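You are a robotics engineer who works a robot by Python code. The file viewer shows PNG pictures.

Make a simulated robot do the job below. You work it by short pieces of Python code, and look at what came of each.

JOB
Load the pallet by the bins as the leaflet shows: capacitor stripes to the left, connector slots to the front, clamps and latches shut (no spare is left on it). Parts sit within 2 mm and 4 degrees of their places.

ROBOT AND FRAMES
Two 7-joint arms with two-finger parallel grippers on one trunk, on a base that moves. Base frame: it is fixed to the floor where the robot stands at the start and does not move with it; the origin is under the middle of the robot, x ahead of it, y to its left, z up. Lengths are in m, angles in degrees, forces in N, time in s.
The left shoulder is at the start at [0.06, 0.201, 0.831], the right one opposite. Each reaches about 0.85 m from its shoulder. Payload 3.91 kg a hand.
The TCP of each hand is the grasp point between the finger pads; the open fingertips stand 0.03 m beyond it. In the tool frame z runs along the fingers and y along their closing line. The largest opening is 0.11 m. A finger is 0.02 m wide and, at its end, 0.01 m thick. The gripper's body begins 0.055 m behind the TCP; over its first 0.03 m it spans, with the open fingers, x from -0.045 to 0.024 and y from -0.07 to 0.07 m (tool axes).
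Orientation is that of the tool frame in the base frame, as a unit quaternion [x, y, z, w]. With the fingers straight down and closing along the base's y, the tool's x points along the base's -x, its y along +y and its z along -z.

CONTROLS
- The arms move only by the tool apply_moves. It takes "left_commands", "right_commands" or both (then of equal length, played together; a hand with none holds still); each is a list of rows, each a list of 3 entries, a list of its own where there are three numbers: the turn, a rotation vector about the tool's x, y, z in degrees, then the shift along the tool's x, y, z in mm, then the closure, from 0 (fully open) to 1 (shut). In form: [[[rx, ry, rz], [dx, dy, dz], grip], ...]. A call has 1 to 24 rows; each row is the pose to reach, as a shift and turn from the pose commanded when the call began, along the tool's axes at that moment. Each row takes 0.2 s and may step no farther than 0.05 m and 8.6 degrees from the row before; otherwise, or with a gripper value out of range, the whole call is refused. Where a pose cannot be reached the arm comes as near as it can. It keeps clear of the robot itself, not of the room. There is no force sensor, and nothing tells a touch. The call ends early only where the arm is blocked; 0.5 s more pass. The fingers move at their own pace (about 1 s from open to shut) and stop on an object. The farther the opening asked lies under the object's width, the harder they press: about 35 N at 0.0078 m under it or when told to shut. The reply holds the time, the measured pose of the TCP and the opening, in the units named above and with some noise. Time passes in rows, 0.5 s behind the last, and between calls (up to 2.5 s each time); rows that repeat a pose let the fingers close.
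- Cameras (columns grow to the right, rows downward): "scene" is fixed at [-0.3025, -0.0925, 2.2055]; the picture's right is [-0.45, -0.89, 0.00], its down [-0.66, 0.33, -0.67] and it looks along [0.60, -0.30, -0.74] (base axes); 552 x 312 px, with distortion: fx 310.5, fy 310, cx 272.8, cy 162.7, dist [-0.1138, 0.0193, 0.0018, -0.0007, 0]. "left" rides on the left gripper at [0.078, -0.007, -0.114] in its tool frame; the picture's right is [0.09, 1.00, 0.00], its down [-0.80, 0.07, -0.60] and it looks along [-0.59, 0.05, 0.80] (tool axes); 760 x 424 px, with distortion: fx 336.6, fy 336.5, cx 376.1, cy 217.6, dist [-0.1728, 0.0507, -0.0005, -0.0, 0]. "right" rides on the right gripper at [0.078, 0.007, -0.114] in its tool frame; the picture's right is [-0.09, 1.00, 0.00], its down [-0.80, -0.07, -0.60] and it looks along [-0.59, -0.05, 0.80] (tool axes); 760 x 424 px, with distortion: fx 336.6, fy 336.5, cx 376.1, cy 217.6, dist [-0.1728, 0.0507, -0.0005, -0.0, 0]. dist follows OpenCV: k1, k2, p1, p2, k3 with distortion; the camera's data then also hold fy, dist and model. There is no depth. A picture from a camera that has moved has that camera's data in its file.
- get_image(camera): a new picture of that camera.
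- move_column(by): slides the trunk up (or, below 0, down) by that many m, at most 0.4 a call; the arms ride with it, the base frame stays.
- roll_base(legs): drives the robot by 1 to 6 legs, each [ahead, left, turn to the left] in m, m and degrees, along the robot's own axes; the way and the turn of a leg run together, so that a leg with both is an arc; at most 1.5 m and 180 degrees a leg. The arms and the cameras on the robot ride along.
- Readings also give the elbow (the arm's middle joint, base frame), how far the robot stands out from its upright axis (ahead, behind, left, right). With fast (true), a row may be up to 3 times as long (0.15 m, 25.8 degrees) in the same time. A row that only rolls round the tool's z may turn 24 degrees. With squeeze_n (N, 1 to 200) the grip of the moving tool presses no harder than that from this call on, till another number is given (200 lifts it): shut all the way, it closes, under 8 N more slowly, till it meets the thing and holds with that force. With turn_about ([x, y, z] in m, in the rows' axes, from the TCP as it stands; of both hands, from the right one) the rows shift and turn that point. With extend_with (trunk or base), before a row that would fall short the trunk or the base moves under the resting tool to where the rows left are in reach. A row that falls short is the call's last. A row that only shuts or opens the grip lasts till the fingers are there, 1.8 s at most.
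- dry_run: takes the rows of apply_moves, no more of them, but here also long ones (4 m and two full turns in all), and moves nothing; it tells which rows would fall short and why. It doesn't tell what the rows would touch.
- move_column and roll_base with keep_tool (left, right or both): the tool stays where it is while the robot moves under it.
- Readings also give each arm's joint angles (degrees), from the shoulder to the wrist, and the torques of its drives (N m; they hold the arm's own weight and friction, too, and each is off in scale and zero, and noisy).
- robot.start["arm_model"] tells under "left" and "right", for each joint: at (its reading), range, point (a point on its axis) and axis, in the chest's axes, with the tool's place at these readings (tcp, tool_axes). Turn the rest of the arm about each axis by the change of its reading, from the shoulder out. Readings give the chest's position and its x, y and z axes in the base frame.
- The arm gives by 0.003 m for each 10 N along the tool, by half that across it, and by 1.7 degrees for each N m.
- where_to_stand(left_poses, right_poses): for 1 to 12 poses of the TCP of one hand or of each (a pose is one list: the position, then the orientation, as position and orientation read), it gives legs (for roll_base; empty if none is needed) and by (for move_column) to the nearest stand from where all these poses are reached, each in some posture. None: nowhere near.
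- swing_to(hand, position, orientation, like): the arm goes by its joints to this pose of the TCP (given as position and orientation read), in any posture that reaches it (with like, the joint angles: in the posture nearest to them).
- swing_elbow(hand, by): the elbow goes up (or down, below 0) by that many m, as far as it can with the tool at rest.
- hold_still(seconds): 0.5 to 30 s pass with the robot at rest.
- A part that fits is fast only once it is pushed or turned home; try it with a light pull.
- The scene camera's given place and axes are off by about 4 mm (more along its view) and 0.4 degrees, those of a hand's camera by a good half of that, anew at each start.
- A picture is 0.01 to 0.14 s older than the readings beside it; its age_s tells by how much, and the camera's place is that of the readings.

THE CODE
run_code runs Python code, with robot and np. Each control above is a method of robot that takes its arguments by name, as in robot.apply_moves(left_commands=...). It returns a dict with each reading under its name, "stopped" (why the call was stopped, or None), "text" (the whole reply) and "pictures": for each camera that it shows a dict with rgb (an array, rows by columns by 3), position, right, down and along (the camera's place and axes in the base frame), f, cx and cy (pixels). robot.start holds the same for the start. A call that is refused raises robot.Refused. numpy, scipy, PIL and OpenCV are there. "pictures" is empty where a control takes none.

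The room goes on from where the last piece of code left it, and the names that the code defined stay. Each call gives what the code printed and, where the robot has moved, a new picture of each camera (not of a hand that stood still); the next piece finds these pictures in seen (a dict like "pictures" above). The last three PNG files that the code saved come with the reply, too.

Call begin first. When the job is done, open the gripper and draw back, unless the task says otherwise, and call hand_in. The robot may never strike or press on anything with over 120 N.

Request:
begin()

```text
The code runs in /workdir/runs/start0.
time: 0.0
left_position: [0.4833, 0.2676, 0.9475]
left_orientation: [0.0, 1.0, 0.0, -0.001]
left_width: 0.11
left_joint angles: [-7.6, 19.4, -1.4, 69.4, -19.5, 93.3, 5.5]
left_joint torques: [-3.41, -7.19, 2.83, -8.31, -0.06, -0.06, 0.01]
left_elbow: [0.1705, 0.2962, 1.1416]
right_position: [0.4025, -0.1928, 0.8923]
right_orientation: [0.0, 1.0, 0.0, -0.001]
right_width: 0.11
right_joint angles: [-14.2, 9.2, 2.5, 96.6, -19.9, 80.7, 21.0]
right_joint torques: [-4.41, -8.53, 2.19, -6.9, -0.05, 0.01, 0.02]
right_elbow: [0.1114, -0.3051, 1.1483]
trunk travel left (down, up): [-0.275, 0.315]
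robot x, y, heading: [0.0015, -0.004, -0.1]
stands out: [0.528, 0.287, 0.362, 0.374]
chest position: [0.0016, -0.0002, 0.8307]
chest axes: [[1.0, 0.0, -0.0016], [0.0, 1.0, -0.0001], [0.0016, 0.0001, 1.0]]
at 0 s; pictures: scene, right, left
```

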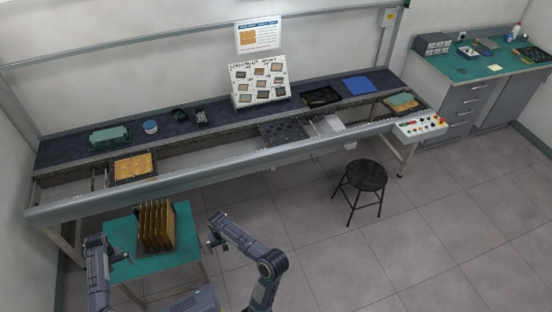

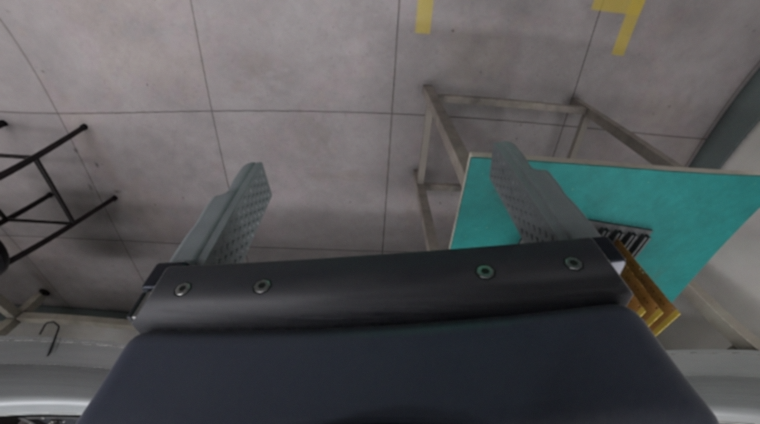

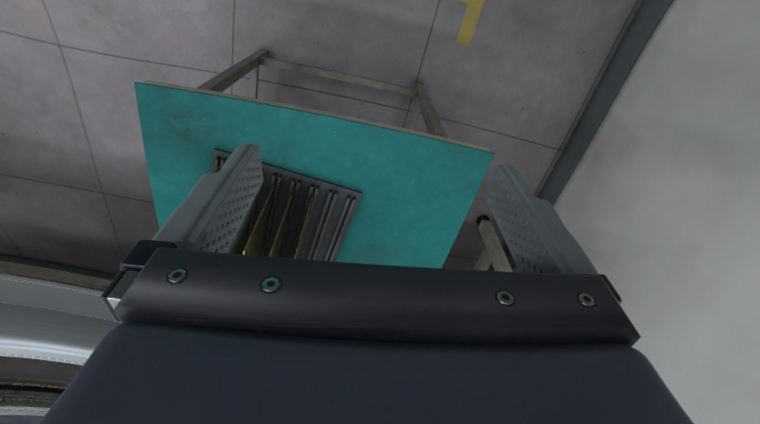

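```python
from PIL import Image
import cv2, json
st=robot.start
print(st.keys())
for k,v in st.items():
    if k not in('pictures','text'): print(k,v)
p=st['pictures']['scene']
print({k:v for k,v in p.items() if k!='rgb'})
im=Image.fromarray(p['rgb']); im.resize((552*3,312*3),Image.LANCZOS).save('scene3.png')
im.crop((200,0,400,170)).resize((1400,1190),Image.LANCZOS).save('scene_c.png')
```

```text
dict_keys(['stopped', 'text', 'time', 'left_position', 'left_orientation', 'left_width', 'left_joint angles', 'left_joint torques', 'left_elbow', 'right_position', 'right_orientation', 'right_width', 'right_joint angles', 'right_joint torques', 'right_elbow', 'trunk travel left (down, up)', 'robot x, y, heading', 'stands out', 'chest position', 'chest axes', 'pictures', 'arm_model'])
stopped None
time 0.0
left_position [0.4833, 0.2676, 0.9475]
left_orientation [0.0, 1.0, 0.0, -0.001]
left_width 0.11
left_joint angles [-7.6, 19.4, -1.4, 69.4, -19.5, 93.3, 5.5]
left_joint torques [-3.41, -7.19, 2.83, -8.31, -0.06, -0.06, 0.01]
left_elbow [0.1705, 0.2962, 1.1416]
right_position [0.4025, -0.1928, 0.8923]
right_orientation [0.0, 1.0, 0.0, -0.001]
right_width 0.11
right_joint angles [-14.2, 9.2, 2.5, 96.6, -19.9, 80.7, 21.0]
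right_joint torques [-4.41, -8.53, 2.19, -6.9, -0.05, 0.01, 0.02]
right_elbow [0.1114, -0.3051, 1.1483]
trunk travel left (down, up) [-0.275, 0.315]
robot x, y, heading [0.0015, -0.004, -0.1]
stands out [0.528, 0.287, 0.362, 0.374]
chest position [0.0016, -0.0002, 0.8307]
chest axes [[1.0, 0.0, -0.0016], [0.0, 1.0, -0.0001], [0.0016, 0.0001, 1.0]]
arm_model {'left': {'at': [-7.57, 19.4, -1.41, 69.37, -19.5, 93.26, 5.46], 'range': [[-129.0, 129.0], [-84.0, 118.0], [-147.0, 147.0], [2.0, 152.0], [-164.0, 164.0], [-115.0, 115.0], [-172.0, 172.0]], 'point': [[0.0589, 0.1461, -0.1509], [0.0587, 0.2013, 0.0003], [0.0919, 0.2299, 0.0918], [0.1695, 0.2967, 0.3051], [0.2687, 0.2872, 0.311], [0.4795, 0.2671, 0.3235], [0.4797, 0.2671, 0.2535]], 'axis': [[-0.0015, 0.3428, 0.9394], [0.1323, 0.9312, -0.3396], [-0.3279, -0.2822, -0.9016], [0.1093, 0.9366, -0.3329], [-0.9937, 0.095, -0.0591], [0.0951, 0.9955, 0.0004], [-0.0023, -0.0002, 1.0]], 'slides': [False, False, False, False, False, False, False], 'tcp': [0.48, 0.2671, 0.1185], 'tool_axes': [[-1.0, 0.0, -0.0023], [0.0, 1.0, 0.0002], [0.0023, 0.0002, -1.0]]}, 'right': {'at': [-14.19, 9.18, 2.46, 96.61, -19.85, 80.73, 20.99], 'range': [[-129.0, 129.0], [-84.0, 118.0], [-147.0, 147.0], [2.0, 152.0], [-164.0, 164.0], [-115.0, 115.0], [-172.0, 172.0]], 'point': [[0.0589, -0.1463, -0.1509], [0.0587, -0.2015, 0.0003], [0.0742, -0.2321, 0.0957], [0.1104, -0.3035, 0.3183], [0.2025, -0.2682, 0.3025], [0.3981, -0.1932, 0.2687], [0.3982, -0.1932, 0.1987]], 'axis': [[0.0015, 0.343, -0.9393], [-0.2457, 0.9107, 0.3321], [0.1532, -0.3018, 0.941], [-0.2865, 0.8977, 0.3346], [0.9218, 0.3535, -0.159], [-0.3581, 0.9337, -0.0007], [0.0023, 0.0001, -1.0]], 'slides': [False, False, False, False, False, False, False], 'tcp': [0.3985, -0.1932, 0.0637], 'tool_axes':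 [[-1.0, 0.0001, -0.0023], [0.0001, 1.0, 0.0001], [0.0023, 0.0001, -1.0]]}}
{'position': array([-0.3025, -0.0925,  2.2055]), 'right': array([-0.4472, -0.8944,  0.    ]), 'down': array([-0.6609,  0.3305, -0.6738]), 'along': array([ 0.6026, -0.3013, -0.7389]), 'f': 310.5, 'cx': 272.8, 'cy': 162.7, 'fy': 310.0, 'dist': array([-0.1138,  0.0193,  0.0018, -0.0007,  0.    ]), 'model': 'radial', 'age_s': 0.081}
at 0 s; pictures: scene3.png, scene_c.png
```

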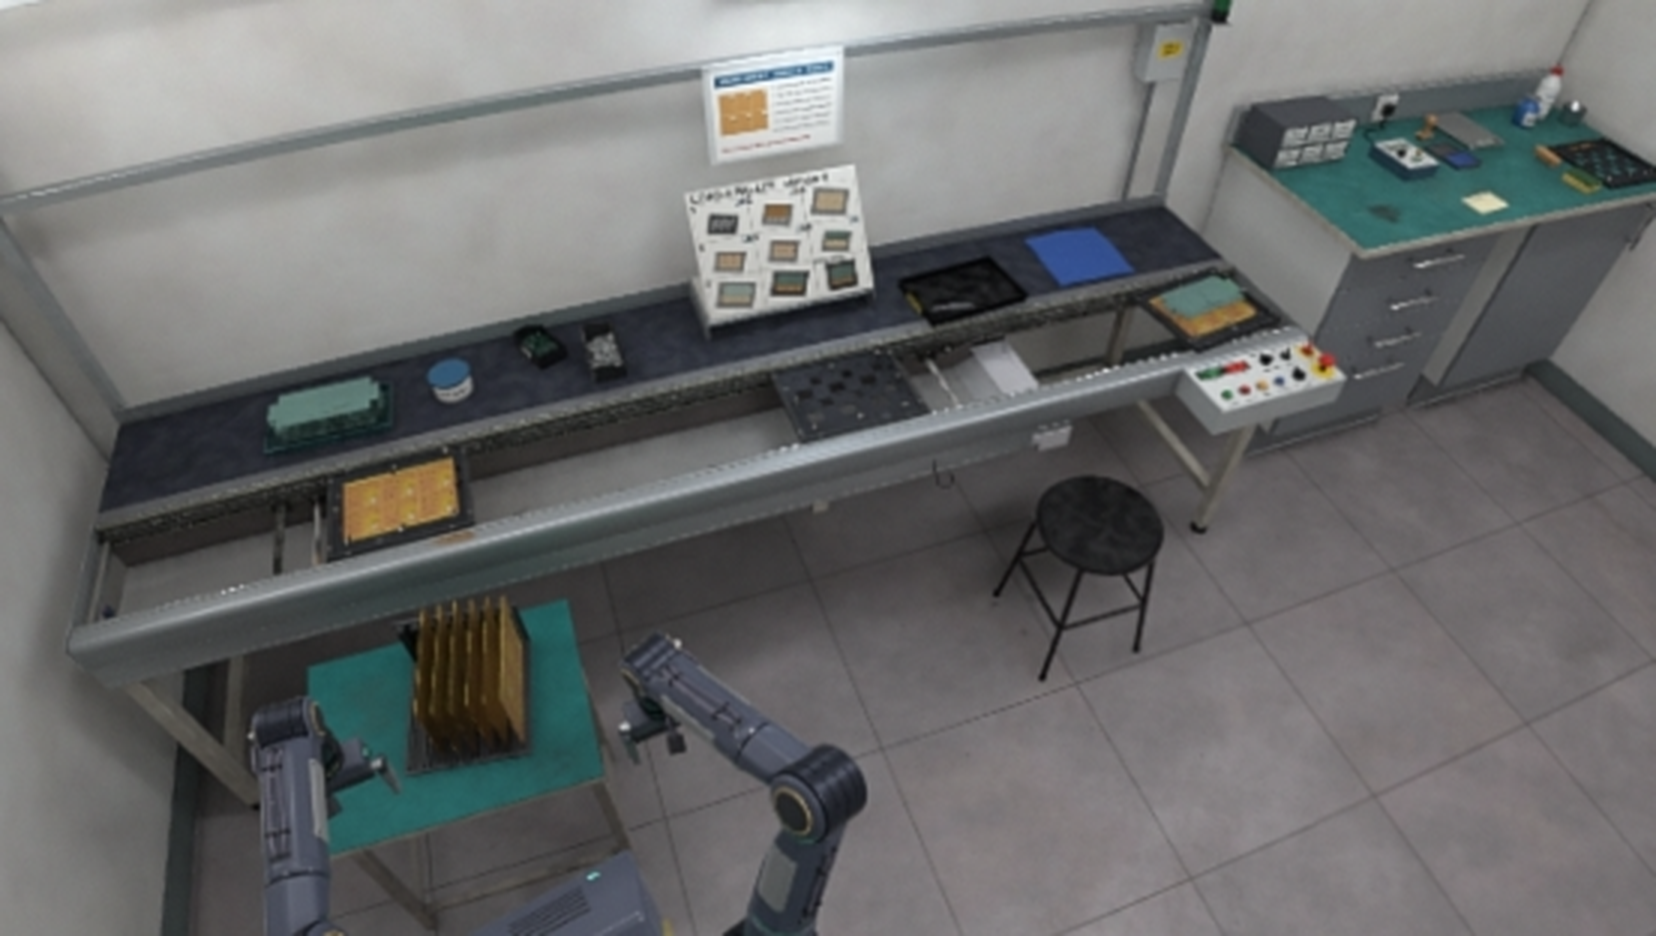

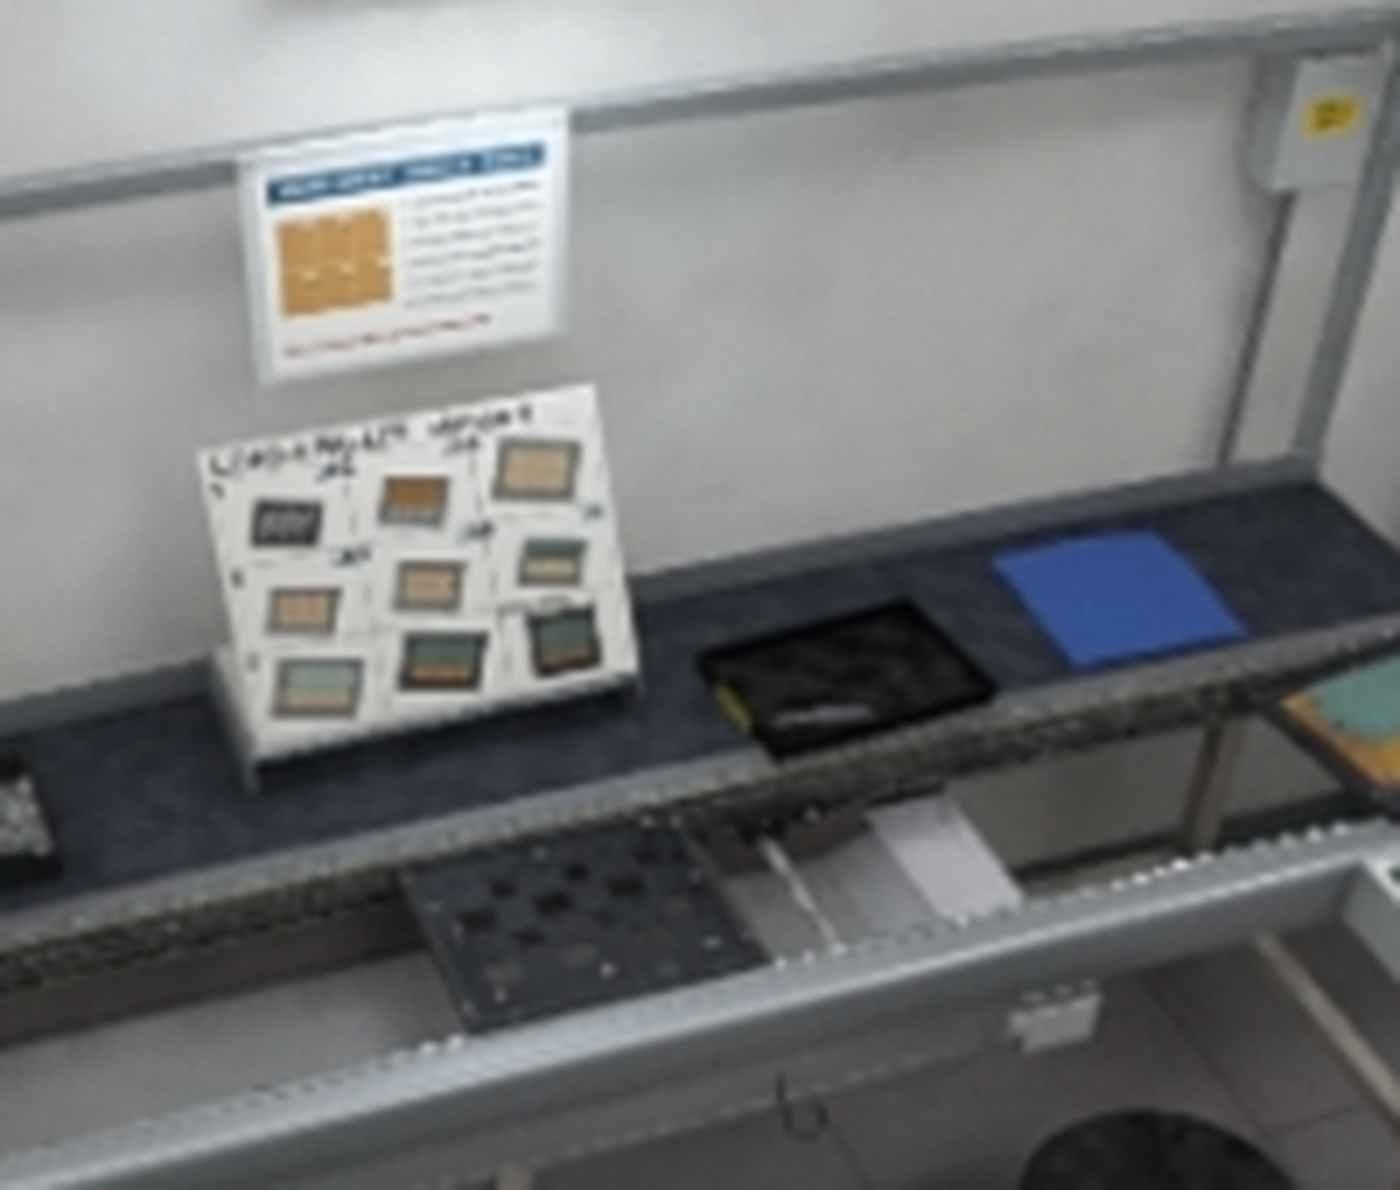

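```python
from scipy.spatial.transform import Rotation as Rot
def K_of(p): return np.array([[p['f'],0,p['cx']],[0,p.get('fy',p['f']),p['cy']],[0,0,1.]])
def Rc_of(p):
    M=np.array([p['right'],p['down'],p['along']],float).T
    u,s,vt=np.linalg.svd(M); return u@vt
def ray(p,uv):
    n=cv2.undistortPointsIter(np.array([[uv]],float),K_of(p),np.array(p['dist'],float),None,None,(cv2.TERM_CRITERIA_COUNT|cv2.TERM_CRITERIA_EPS,100,1e-9))[0,0]
    d=Rc_of(p)@np.array([n[0],n[1],1.]); return np.array(p['position'],float),d/np.linalg.norm(d)
def onz(p,uv,z):
    o,d=ray(p,uv); return o+d*(z-o[2])/d[2]
def proj(p,X):
    X=np.atleast_2d(np.array(X,float)); c=(X-p['position'])@Rc_of(p)
    uv,_=cv2.projectPoints(c,np.zeros(3),np.zeros(3),K_of(p),np.array(p['dist'],float)); return uv[:,0]
def tri(obs):
    A=np.zeros((3,3));b=np.zeros(3)
    for p,uv in obs:
        o,d=ray(p,uv);M=np.eye(3)-np.outer(d,d);A+=M;b+=M@o
    X=np.linalg.solve(A,b); return X,[np.round(proj(p,X)[0]-uv,1).tolist() for p,uv in obs]
np.set_printoptions(precision=4,suppress=True)
S0=st['pictures']['scene'];L0=st['pictures']['left'];R0=st['pictures']['right']
for n,uv in dict(cartFR=(600,775),cartBR=(567,600),cartBL=(308,667)).items(): print(n,[onz(S0,np.array(uv)/3,z) for z in (.5,.6,.7)])
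print('cart near right',tri([(S0,(200,259)),(L0,(136,82)),(R0,(470,153))]))
for n,uv in dict(railL=(70,645),railR=(1190,365),palL=(400,500),palC=(850,395),palR=(1205,305),cover=(330,410),bin1=(540,345),bin2=(605,350),leaf=(785,290),tray=(960,290),backL=(120,420),backR=(1165,200)).items(): print(n,[onz(S0,np.array(uv)/3,z) for z in (.75,.85,.95)])
for n,uv in dict(stool1=(997,595),stool2=(1043,678),stool3=(1137,650),legR=(1198,530),legL=(258,805),cartleg=(432,925),wall=(165,930),wall2=(200,680)).items(): print(n,onz(S0,np.array(uv)/3,0))
```

```text
cartFR [array([ 0.5991, -0.0654,  0.5   ]), array([ 0.5463, -0.067 ,  0.6   ]), array([ 0.4934, -0.0686,  0.7   ])]
cartBR [array([ 1.0365, -0.1292,  0.5   ]), array([ 0.958 , -0.1271,  0.6   ]), array([ 0.8795, -0.1249,  0.7   ])]
cartBL [array([1.1146, 0.4414, 0.5   ]), array([1.0315, 0.4101, 0.6   ]), array([0.9484, 0.3788, 0.7   ])]
cart near right (array([ 0.5357, -0.0717,  0.5987]), [[1.5, 0.7], [1.1, 0.6], [3.9, 4.2]])
railL [array([1.171 , 0.8129, 0.75  ]), array([1.0698, 0.7507, 0.85  ]), array([0.9685, 0.6885, 0.95  ])]
railR [array([ 0.8435, -1.6903,  0.75  ]), array([ 0.7648, -1.5805,  0.85  ]), array([ 0.6861, -1.4707,  0.95  ])]
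palL [array([1.2546, 0.1289, 0.75  ]), array([1.1477, 0.1137, 0.85  ]), array([1.0407, 0.0985, 0.95  ])]
palC [array([ 1.1148, -0.8835,  0.75  ]), array([ 1.0174, -0.8292,  0.85  ]), array([ 0.92  , -0.7748,  0.95  ])]
palR [array([ 1.0162, -1.9028,  0.75  ]), array([ 0.9256, -1.7784,  0.85  ]), array([ 0.835 , -1.6541,  0.95  ])]
cover [array([1.629 , 0.2373, 0.75  ]), array([1.4963, 0.2147, 0.85  ]), array([1.3636, 0.192 , 0.95  ])]
bin1 [array([ 1.6295, -0.2811,  0.75  ]), array([ 1.4968, -0.2682,  0.85  ]), array([ 1.3641, -0.2552,  0.95  ])]
bin2 [array([ 1.5345, -0.4215,  0.75  ]), array([ 1.4082, -0.3989,  0.85  ]), array([ 1.282 , -0.3763,  0.95  ])]
leaf [array([ 1.5594, -0.9248,  0.75  ]), array([ 1.4315, -0.8676,  0.85  ]), array([ 1.3035, -0.8104,  0.95  ])]
tray [array([ 1.3542, -1.3411,  0.75  ]), array([ 1.2403, -1.2553,  0.85  ]), array([ 1.1265, -1.1695,  0.95  ])]
backL [array([1.8501, 0.7338, 0.75  ]), array([1.7022, 0.677 , 0.85  ]), array([1.5543, 0.6202, 0.95  ])]
backR [array([ 1.4827, -2.1762,  0.75  ]), array([ 1.3601, -2.033 ,  0.85  ]), array([ 1.2374, -1.8899,  0.95  ])]
stool1 [ 0.8858 -1.2689  0.    ]
stool2 [ 0.595  -1.2262  0.    ]
stool3 [ 0.5462 -1.5168  0.    ]
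legR [ 0.805  -1.9785  0.    ]
legL [1.1581 0.7734 0.    ]
cartleg [0.6723 0.419  0.    ]
wall [0.9228 1.0242 0.    ]
wall2 [1.623  0.8984 0.    ]
at 0 s; pictures: none, as the robot has not moved
```

```python
last={k:v for k,v in st.items()}
def upd(r):
    for k,v in r.items():
        if k not in('pictures',): last[k]=v
    if r.get('stopped'): print('STOPPED:',r['stopped'])
    return r
def pose(h): return np.array(last[h+'_position'],float),Rot.from_quat(last[h+'_orientation'])
def show(h=None):
    for a in ([h] if h else ['left','right']):
        print(a,last[a+'_position'],last[a+'_orientation'],'w',last[a+'_width'],'q',last[a+'_joint angles'],'elb',last[a+'_elbow'])
    print('t',last['time'],'base',last['robot x, y, heading'],'trunk',last['trunk travel left (down, up)'],'out',last['stands out'])
grip={'left':0.,'right':0.}
def rows_to(p0,r0,p1,r1,g,step=0.04,astep=7.5,nmin=1):
    rv=(r0.inv()*r1).as_rotvec(degrees=True); d=r0.inv().apply(np.array(p1)-p0)*1000
    n=max(nmin,int(np.ceil(np.linalg.norm(d)/1000/step)),int(np.ceil(np.linalg.norm(rv)/astep)))
    return [[(rv*i/n).tolist(),(d*i/n).tolist(),float(g)] for i in range(1,n+1)]
def ori(z,x):
    z=np.array(z,float);z/=np.linalg.norm(z);x=np.array(x,float);x-=z*(x@z);x/=np.linalg.norm(x)
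    return Rot.from_matrix(np.array([x,np.cross(z,x),z]).T)
def save(p,name,scale=1,box=None,flip=False,gamma=1):
    a=p['rgb'] if isinstance(p,dict) else p
    if gamma!=1: a=(255*(a/255.)**gamma).astype(np.uint8)
    im=Image.fromarray(a)
    if box: im=im.crop(box)
    if scale!=1: im=im.resize((int(im.width*scale),int(im.height*scale)),Image.BICUBIC)
    if flip: im=im.rotate(180)
    im.save(name)
def snap(c):
    r=robot.get_image(camera=c); upd(r); return r['pictures'][c]
r=upd(robot.move_column(by=0.3)); print(r['text'])
rowsL=[[[0,-6*i,0],[0,0,-5*i],0] for i in range(1,8)]
for s in (1,-1):
    print((pose('left')[1]*Rot.from_rotvec([0,s*42,0],degrees=True)).as_matrix())
print(robot.dry_run(left_commands=rowsL,right_commands=rowsL)['text'])
```

```text
time: 4.2
left_position: [0.4831, 0.2664, 1.2473]
left_orientation: [0.0, 1.0, 0.0, -0.001]
left_width: 0.11
left_joint angles: [-7.7, 19.5, -1.5, 69.1, -19.5, 93.5, 5.4]
left_joint torques: [-3.81, -7.51, 3.07, -8.42, -0.01, 0.06, -0.03]
left_elbow: [0.1737, 0.2978, 1.4349]
right_position: [0.3998, -0.1926, 1.1919]
right_orientation: [0.0, 1.0, 0.0, -0.001]
right_width: 0.11
right_joint angles: [-14.4, 9.1, 2.3, 96.5, -19.8, 81.0, 21.0]
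right_joint torques: [-5.06, -9.22, 2.33, -7.38, 0.01, 0.07, 0.02]
right_elbow: [0.1132, -0.3028, 1.4464]
trunk travel left (down, up): [-0.575, 0.015]
robot x, y, heading: [0.0015, -0.004, -0.1]
stands out: [0.529, 0.287, 0.361, 0.374]
chest position: [0.0012, 0.0004, 1.1293]
chest axes: [[1.0, 0.0, -0.0017], [0.0, 1.0, -0.0001], [0.0017, 0.0001, 1.0]]
[[-0.7418  0.     -0.6706]
 [ 0.      1.      0.    ]
 [ 0.6706  0.     -0.7418]]
[[-0.7445  0.      0.6676]
 [ 0.      1.      0.    ]
 [-0.6676  0.     -0.7445]]
every row is in reach
at 4 s; pictures: scene, right, left
```

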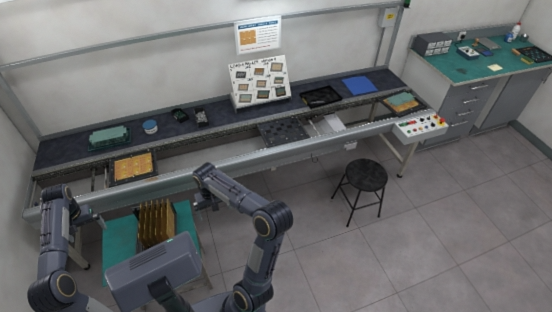

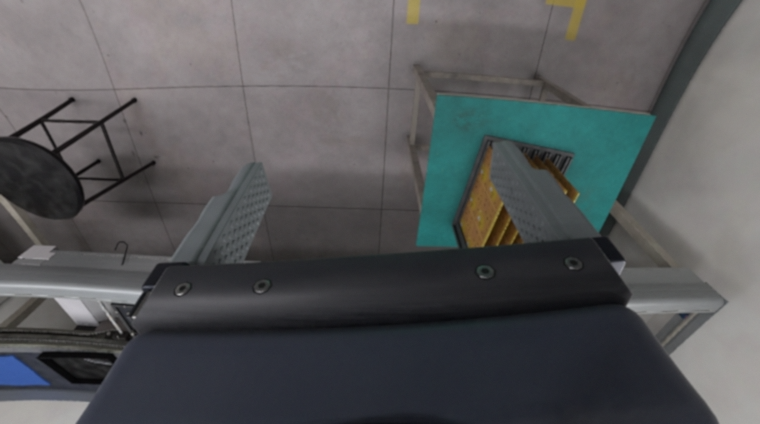

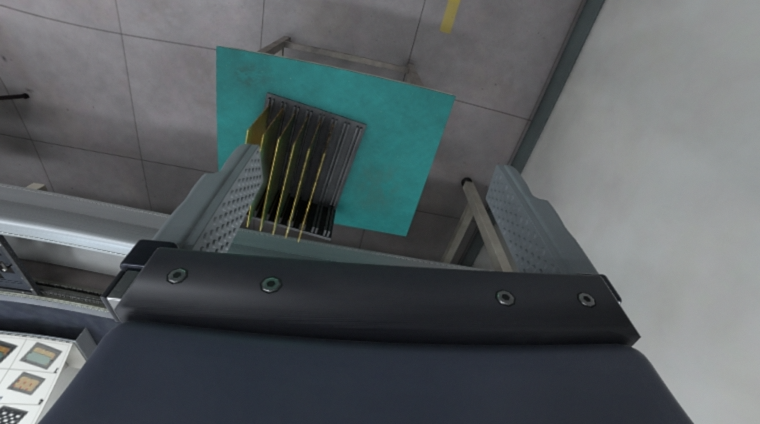

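```python
def down(yaw=0,tilt=0):
    # yaw: heading of the camera's look direction; tilt: fingers lean toward that heading
    return Rot.from_euler('z',yaw,degrees=True)*Rot.from_quat([0,1,0,0])*Rot.from_rotvec([0,-tilt,0],degrees=True)
def go(h,p,r=None,g=None,step=0.04,astep=7.5,dry=False,**kw):
    if g is not None and not dry: grip[h]=g
    while True:
        p0,r0=pose(h)
        if r is None: r=r0
        rows=rows_to(p0,r0,p,r,grip[h],step,astep)
        if dry:
            t=robot.dry_run(**{h+'_commands':rows[-1:] if len(rows)>24 else rows})['text']; print(t); return t
        res=upd(robot.apply_moves(**{h+'_commands':rows[:24]},**kw))
        if len(rows)<=24 or res.get('stopped'): break
    p1,r1=pose(h); e=np.linalg.norm(p1-p); ea=np.degrees((r1.inv()*r).magnitude())
    if e>0.003 or ea>1.2: print('off by',(p1-p)*1000,ea); print(res['text'][:300])
    return res
go('left',[0.72,0.2,1.3],down(-8,25),dry=True)
go('right',[0.68,-0.45,1.3],down(-25,32),dry=True)
go('left',[0.72,0.2,1.3],down(-8,25))
go('right',[0.68,-0.45,1.3],down(-25,32))
show()
L1=snap('left');R1=snap('right')
save(L1,'l.png',2,flip=True);save(R1,'r.png',2,flip=True)
```

```text
left hand would fall short: row 6, 7 (row 6: joint 4 at its end (1 is at the shoulder); short by 0.005 m and 0.0 degrees; no clear posture reaches the last pose from here; it does with the base 0.1 m ahead and 0.0 to the left; it does with the tool turned by [16.0, -24.0, 9.0] degrees about the base axes; with extend_with the robot looks for a place from which the rows are in reach)
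right hand would fall short: row 10 (row 10: joint 4 at its end (1 is at the shoulder); short by 0.01 m and 1.0 degrees; no clear posture reaches the last pose from here; it does with the base 0.1 m ahead and 0.0 to the left; it does with the tool turned by [7.0, -27.0, 11.0] degrees about the base axes; with extend_with the robot looks for a place from which the rows are in reach)
off by [-40.1  13.3  -7.8] 4.078438918235455
time: 6.0
left_position: [0.6799, 0.2133, 1.2922]
left_orientation: [0.057, 0.981, -0.012, 0.183]
left_width: 0.11
left_joint angles: [-10.6, 57.5, 0.1, 2.3, -20.2, 100.9, -7.1]
left_joint torques: [-5.87, -12.27, 0.0, -7.12, 0.02, -0.45, 0.03]
left_elbow: [0.3412, 0.2148, 1.3181]
left hand out of r
off by [-4.7  3.7 -1.2] 0.6302544735219174
time: 8.7
left_position: [0.6807, 0.2126, 1.2925]
left_orientation: [0.058, 0.982, -0.013, 0.181]
left_width: 0.11
left_joint angles: [-10.6, 57.8, 0.0, 1.5, -20.3, 101.4, -7.2]
left_joint torques: [-6.15, -11.95, 0.08, -7.43, 0.09, -0.41, 0.01]
left_elbow: [0.3383, 0.2136, 1.317]
right_position: [0
left [0.6807, 0.2126, 1.2925] [0.058, 0.982, -0.013, 0.181] w 0.11 q [-10.6, 57.8, 0.0, 1.5, -20.3, 101.4, -7.2] elb [0.3383, 0.2136, 1.317]
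right [0.6753, -0.4463, 1.2988] [0.204, 0.94, -0.057, 0.267] w 0.11 q [7.7, 51.5, -4.9, 2.9, -20.4, 88.9, 3.2] elb [0.3216, -0.3089, 1.3161]
t 8.7 base [0.0015, -0.004, -0.1] trunk [-0.575, 0.015] out [0.724, 0.287, 0.287, 0.516]
at 9 s; pictures: scene, right, left, l.png, r.png
```

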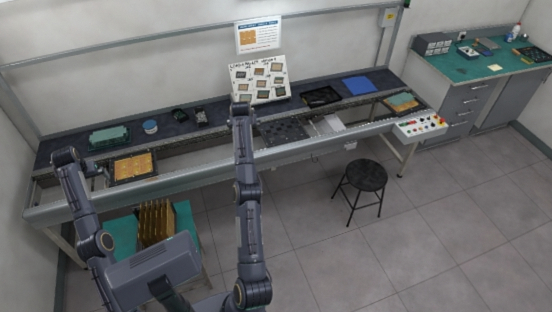

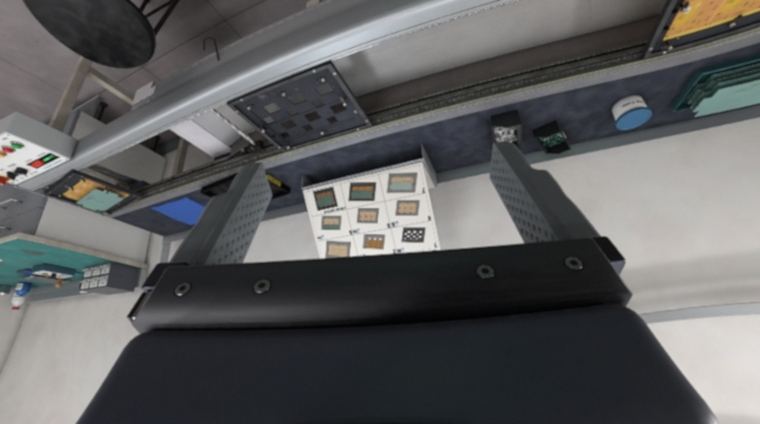

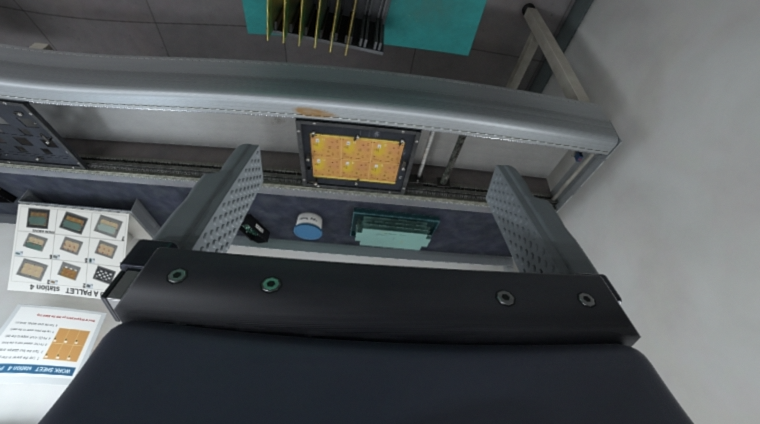

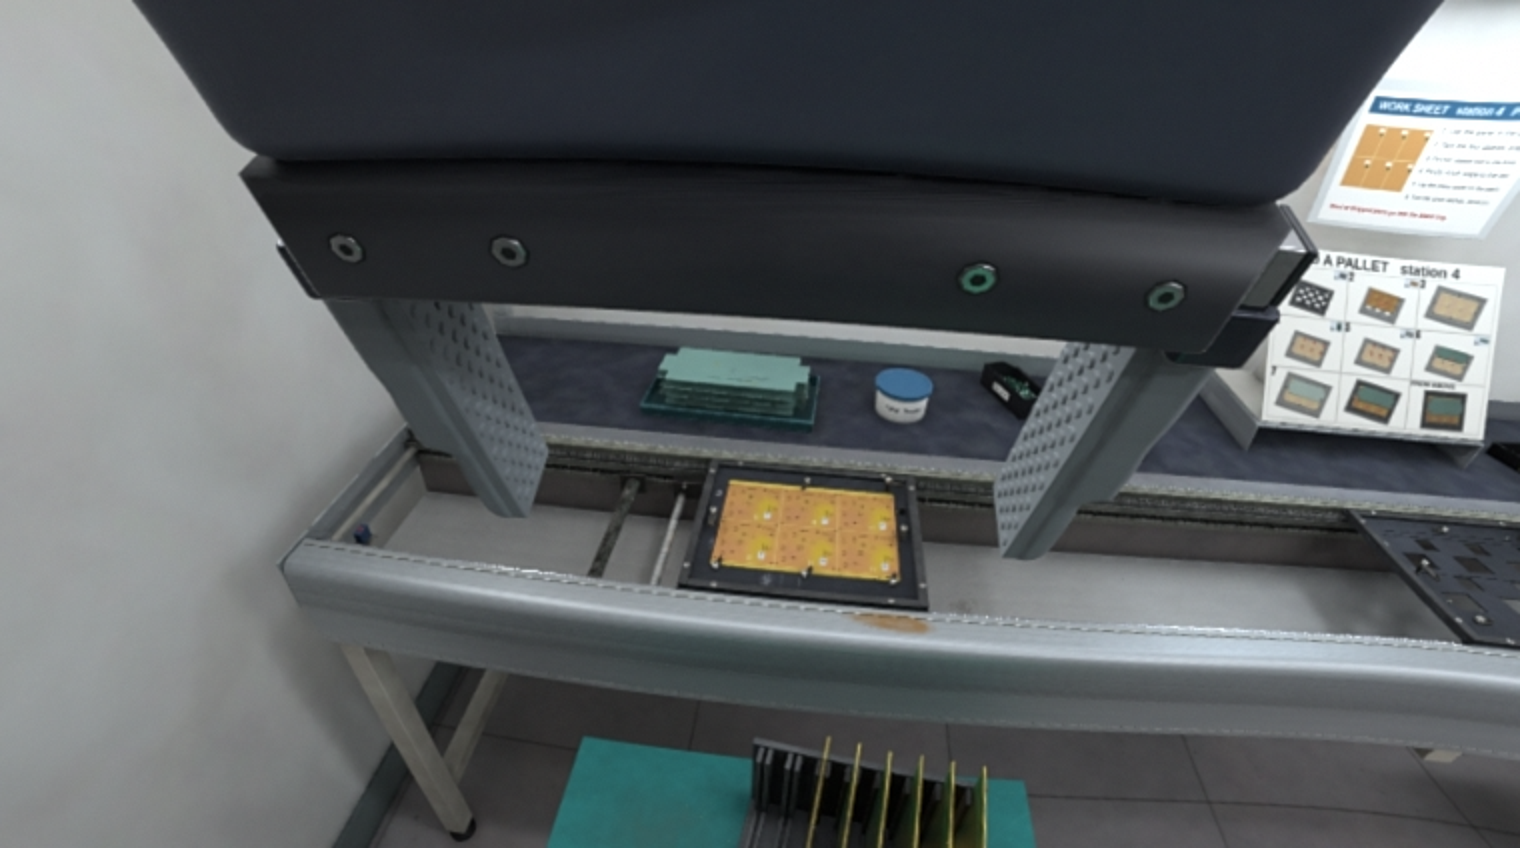

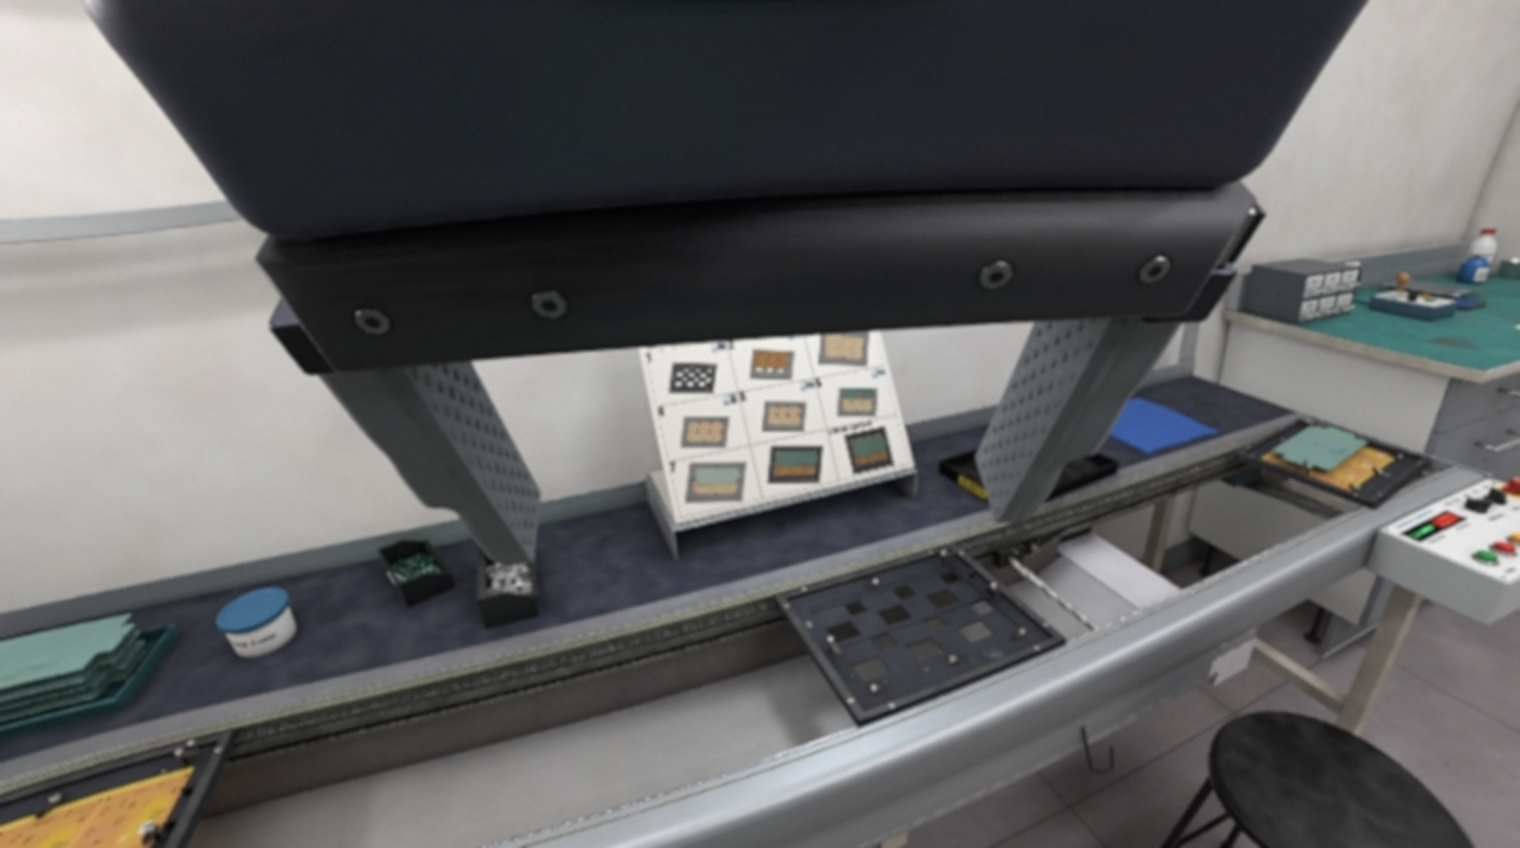

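```python
go('left',[0.5,0.2,1.25],down(0,25))
go('right',[0.45,-0.25,1.25],down(0,25))
r=upd(robot.roll_base(legs=[[0,-0.7,0],[0,0,-7.4],[0.3,0,0]])); show()
print(last['chest position'],last['chest axes'])
```

```text
off by [-3.   0.2  2.7] 0.31422498926060344
time: 14.3
left_position: [0.4977, 0.1998, 1.2495]
left_orientation: [0.001, 0.975, 0.001, 0.22]
left_width: 0.11
left_joint angles: [-18.4, 9.6, -1.6, 89.2, -27.8, 63.5, 20.9]
left_joint torques: [-2.65, -5.16, 3.33, -8.98, -0.13, -0.45, -0.05]
left_elbow: [0.1106, 0.2996, 1.4488]
right_position: [
left [0.8196, -0.603, 1.2492] [0.065, 0.974, -0.014, 0.217] w 0.11 q [-18.3, 9.6, -1.6, 89.2, -27.8, 63.5, 20.9] elb [0.4539, -0.4553, 1.452]
right [0.711, -1.0409, 1.2516] [0.066, 0.974, -0.016, 0.216] w 0.11 q [-9.9, -0.9, 1.5, 97.0, -25.9, 63.8, 14.5] elb [0.3118, -1.0584, 1.4491]
t 20.7 base [0.2979, -0.7366, -7.5] trunk [-0.575, 0.015] out [0.521, 0.287, 0.369, 0.386]
[0.3026, -0.7359, 1.1313] [[0.9913, -0.1318, -0.0017], [0.1318, 0.9913, 0.0001], [0.0017, -0.0003, 1.0]]
at 21 s; pictures: scene, right, left
```

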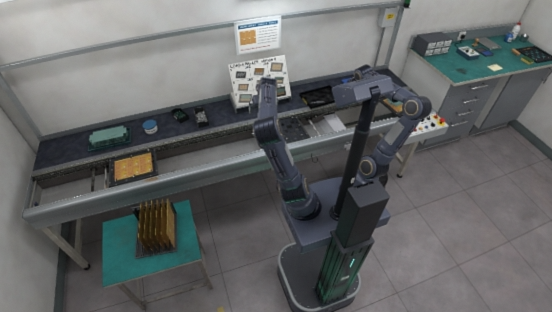

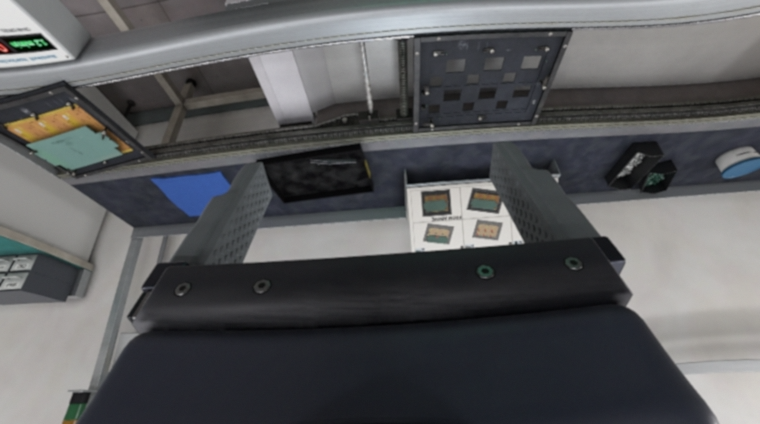

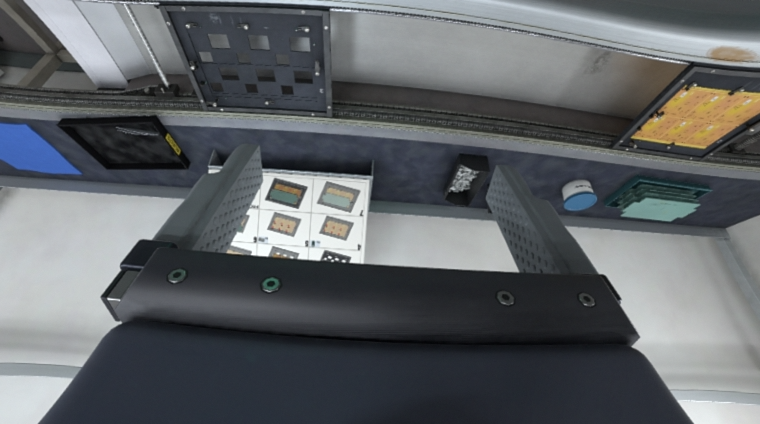

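```python
L2=seen['left'];R2=seen['right']
def fl(uv,s=2): return (759.5-(uv[0]+.5)/s, 423.5-(uv[1]+.5)/s)
print('leaf BL',tri([(L2,(372,178)),(R1,fl((676,525))),(L1,fl((1262,420))),(S0,(708/3,325/3))]))
print('leaf BR',tri([(R2,(407,186)),(R1,fl((916,470))),(L1,fl((1484,440))),(S0,(873/3,287/3))]))
print('leaf TR',tri([(L1,fl((1505,268))),(S0,(855/3,165/3))]))
print('sheet BL',tri([(L1,fl((1310,220))),(S0,(712/3,164/3))]))
print('palC backleft',tri([(L2,(333,113)),(R2,(537,123)),(R1,fl((778,598)))]))
print('palC backright',tri([(L2,(205,110)),(R2,(414,130)),(R1,fl((957,545)))]))
print('palC frontleft',tri([(L2,(330,8)),(R2,(571,30)),(R1,fl((862,722)))]))
print('palC frontright',tri([(L2,(160,5)),(R2,(414,36)),(R1,fl((1063,642)))]))
print('palL backright',tri([(L2,(616,147)),(L1,fl((915,476))),(R1,fl((232,731)))]))
print('jar',tri([(L2,(580,201)),(L1,fl((904,384))),(R1,fl((254,610)))]))
print('bin2',tri([(L2,(463,180)),(R1,fl((508,578))),(S0,(603/3,352/3))]))
print('bin1',tri([(R2,(655,182)),(R1,fl((412,570))),(S0,(540/3,345/3))]))
```

```text
leaf BL (array([ 1.3933, -0.657 ,  0.8354]), [[0.3, 0.1], [2.3, 1.3], [0.5, 0.3], [1.3, 0.6]])
leaf BR (array([ 1.3449, -1.0784,  0.8303]), [[1.0, 2.3], [1.0, 2.1], [1.5, 0.4], [1.2, 1.9]])
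leaf TR (array([ 1.494 , -1.094 ,  1.0959]), [[0.9, 2.3], [0.6, 1.0]])
sheet BL (array([ 1.587 , -0.7666,  1.1335]), [[1.0, 2.3], [0.8, 1.0]])
palC backleft (array([ 1.2331, -0.7412,  0.7685]), [[-1.6, -0.5], [0.4, -0.4], [1.2, 0.3]])
palC backright (array([ 1.198 , -1.0382,  0.768 ]), [[-1.9, -2.6], [0.1, 0.9], [1.7, 0.7]])
palC frontleft (array([ 0.9954, -0.7122,  0.7597]), [[-3.0, -0.2], [0.9, -0.0], [1.6, -0.7]])
palC frontright (array([ 0.9582, -1.0074,  0.7589]), [[-0.0, -1.3], [-0.1, 0.8], [0.1, 0.2]])
palL backright (array([ 1.3238, -0.0456,  0.7755]), [[-1.8, -1.5], [-0.6, -0.4], [3.2, 1.2]])
jar (array([ 1.5146, -0.0613,  0.8187]), [[-0.5, -1.5], [-0.1, -0.4], [1.1, 1.8]])
bin2 (array([ 1.4963, -0.4108,  0.7675]), [[-1.4, -0.4], [2.3, 2.0], [0.4, 0.8]])
bin1 (array([ 1.5831, -0.2765,  0.778 ]), [[-0.5, -1.0], [0.9, 2.7], [0.2, 0.7]])
at 21 s; pictures: none, as the robot has not moved
```

```python
CAM={'left':np.array([0.078,-0.007,-0.114]),'right':np.array([0.078,0.007,-0.114])}
YAW=-7.0
r=upd(robot.roll_base(legs=[[0.22,0,0]])); show()
Rt=down(YAW,45); cam=np.array([1.09,-0.835,1.17]); P=cam-Rt.apply(CAM['left']); print(P)
t=go('left',P,Rt,dry=True)
if 'every row' in t:
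    go('left',P,Rt); L3=snap('left'); save(L3,'l.png',3,box=(130,0,630,280),flip=True)
```

```text
left [1.0396, -0.6309, 1.2501] [0.064, 0.974, -0.014, 0.218] w 0.11 q [-18.3, 9.6, -1.6, 89.2, -27.8, 63.5, 20.8] elb [0.6701, -0.4836, 1.4492]
right [0.9301, -1.0695, 1.2524] [0.065, 0.974, -0.015, 0.215] w 0.11 q [-9.9, -0.9, 1.5, 96.9, -25.9, 63.8, 14.5] elb [0.5335, -1.0852, 1.4475]
t 22.7 base [0.5179, -0.7633, -7.6] trunk [-0.575, 0.015] out [0.521, 0.287, 0.369, 0.386]
[ 1.2256 -0.8446  1.1445]
every row is in reach
at 25 s; pictures: scene, right, left, l.png
```

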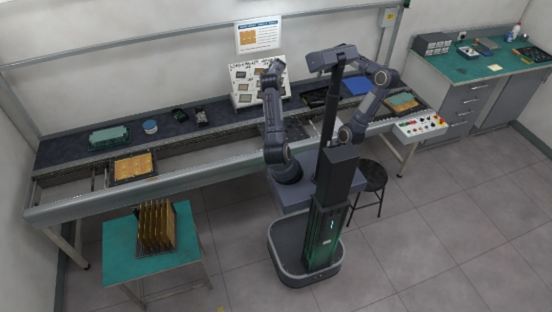

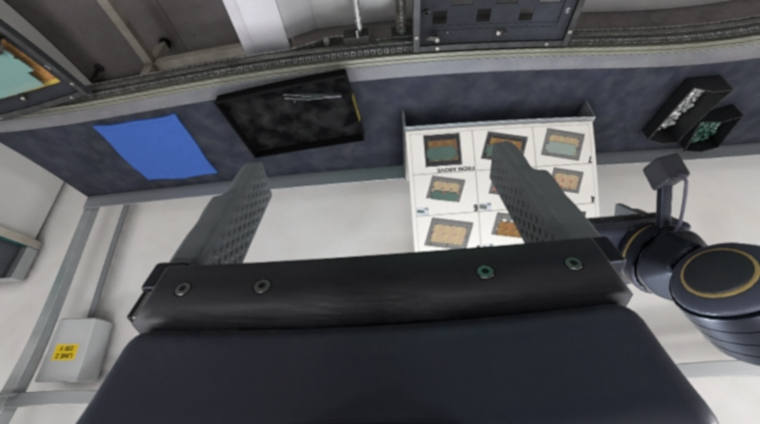

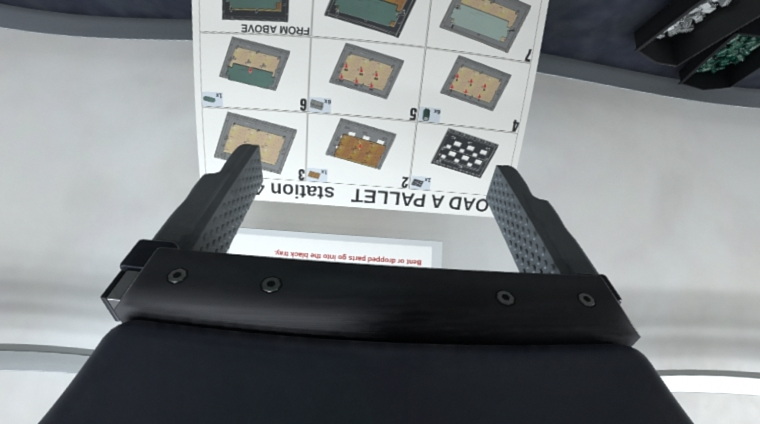

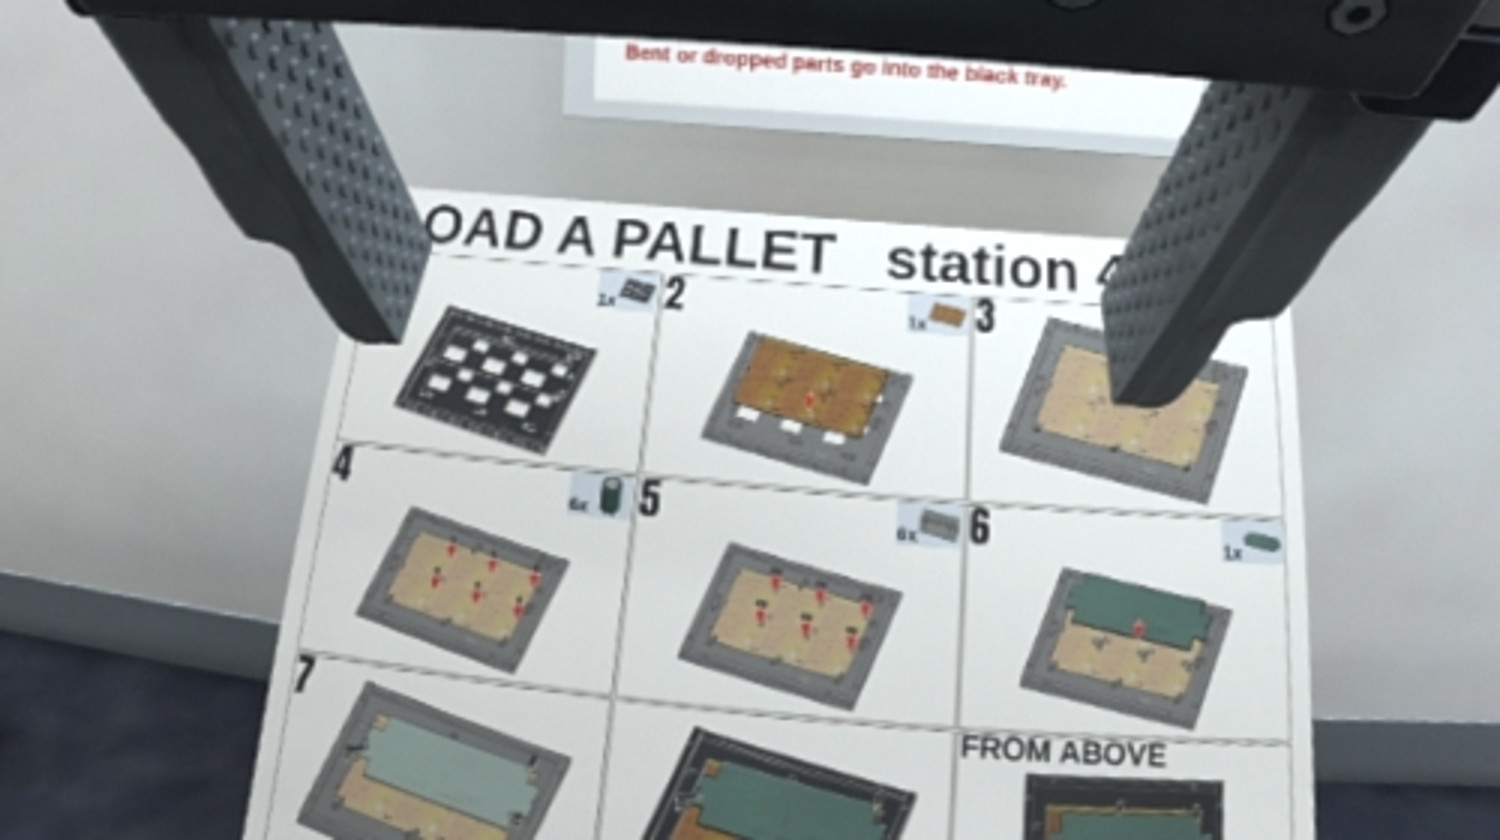

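```python
def camgo(h,cam,Rt,**kw):
    P=np.array(cam)-Rt.apply(CAM[h])
    p0,r0=pose(h); rows=rows_to(p0,r0,P,Rt,grip[h])
    t=robot.dry_run(**{h+'_commands':rows if len(rows)<=24 else rows[-1:]})['text']
    if 'every row' not in t: print('NOT MOVED',P,t); return None
    go(h,P,Rt,**kw); return snap(h)
L4=camgo('left',[1.2,-0.87,1.27],down(YAW,64))
if L4: save(L4,'sheet.png',3,box=(130,0,630,280),flip=True)
L5=camgo('left',[1.14,-0.84,1.1],down(YAW,33))
if L5: save(L5,'l.png',3,box=(130,0,630,280),flip=True)
```

```text
NOT MOVED [ 1.3365 -0.8797  1.2901] left hand would fall short: row 5 (row 5: joint 4 at its end (1 is at the shoulder); short by 0.024 m and 2.0 degrees; no clear posture reaches the last pose from here; it does with the base 0.1 m ahead and 0.0 to the left; with extend_with the robot looks for a place from which the rows are in reach)
at 26 s; pictures: scene, left, l.png
```

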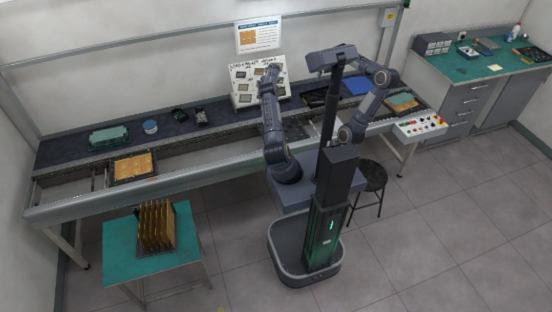

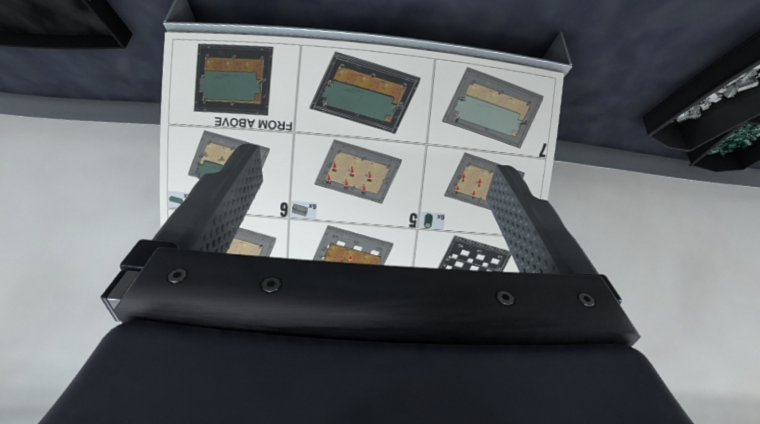

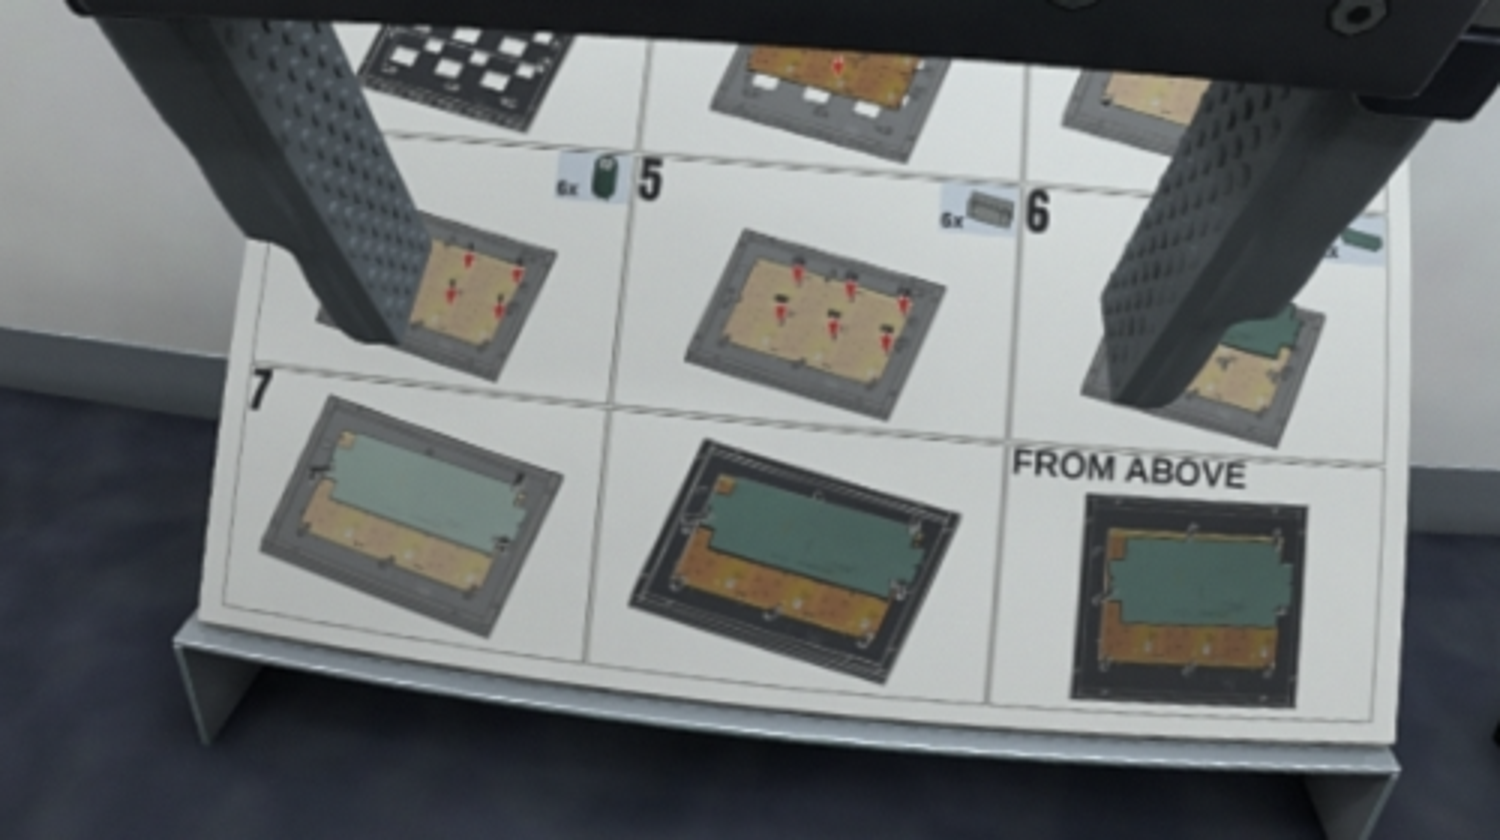

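```python
go('left',[1.18,-0.84,1.2],down(YAW,50))
L4=camgo('left',[1.15,-0.84,1.26],down(YAW,66))
if L4: save(L4,'sheet.png',4,box=(200,40,560,260),flip=True)
L6=camgo('left',[0.96,-0.85,1.06],down(YAW,5))
if L6: save(L6,'l.png',3,box=(130,0,630,280),flip=True,gamma=0.7)
```

```text
off by [ 1.9  1.8 -2.7] 0.24345647179078508
time: 27.5
left_position: [1.1819, -0.8382, 1.1973]
left_orientation: [0.057, 0.904, -0.027, 0.422]
left_width: 0.11
left_joint angles: [-36.2, 42.6, -12.9, 72.4, -50.2, 35.7, 54.7]
left_joint torques: [-4.76, -9.63, 1.05, -9.66, -0.36, -0.43, -0.02]
left_elbow: [0.7823, -0.6364, 1.4115]
right_posit
at 31 s; pictures: scene, left, sheet.png, l.png
```

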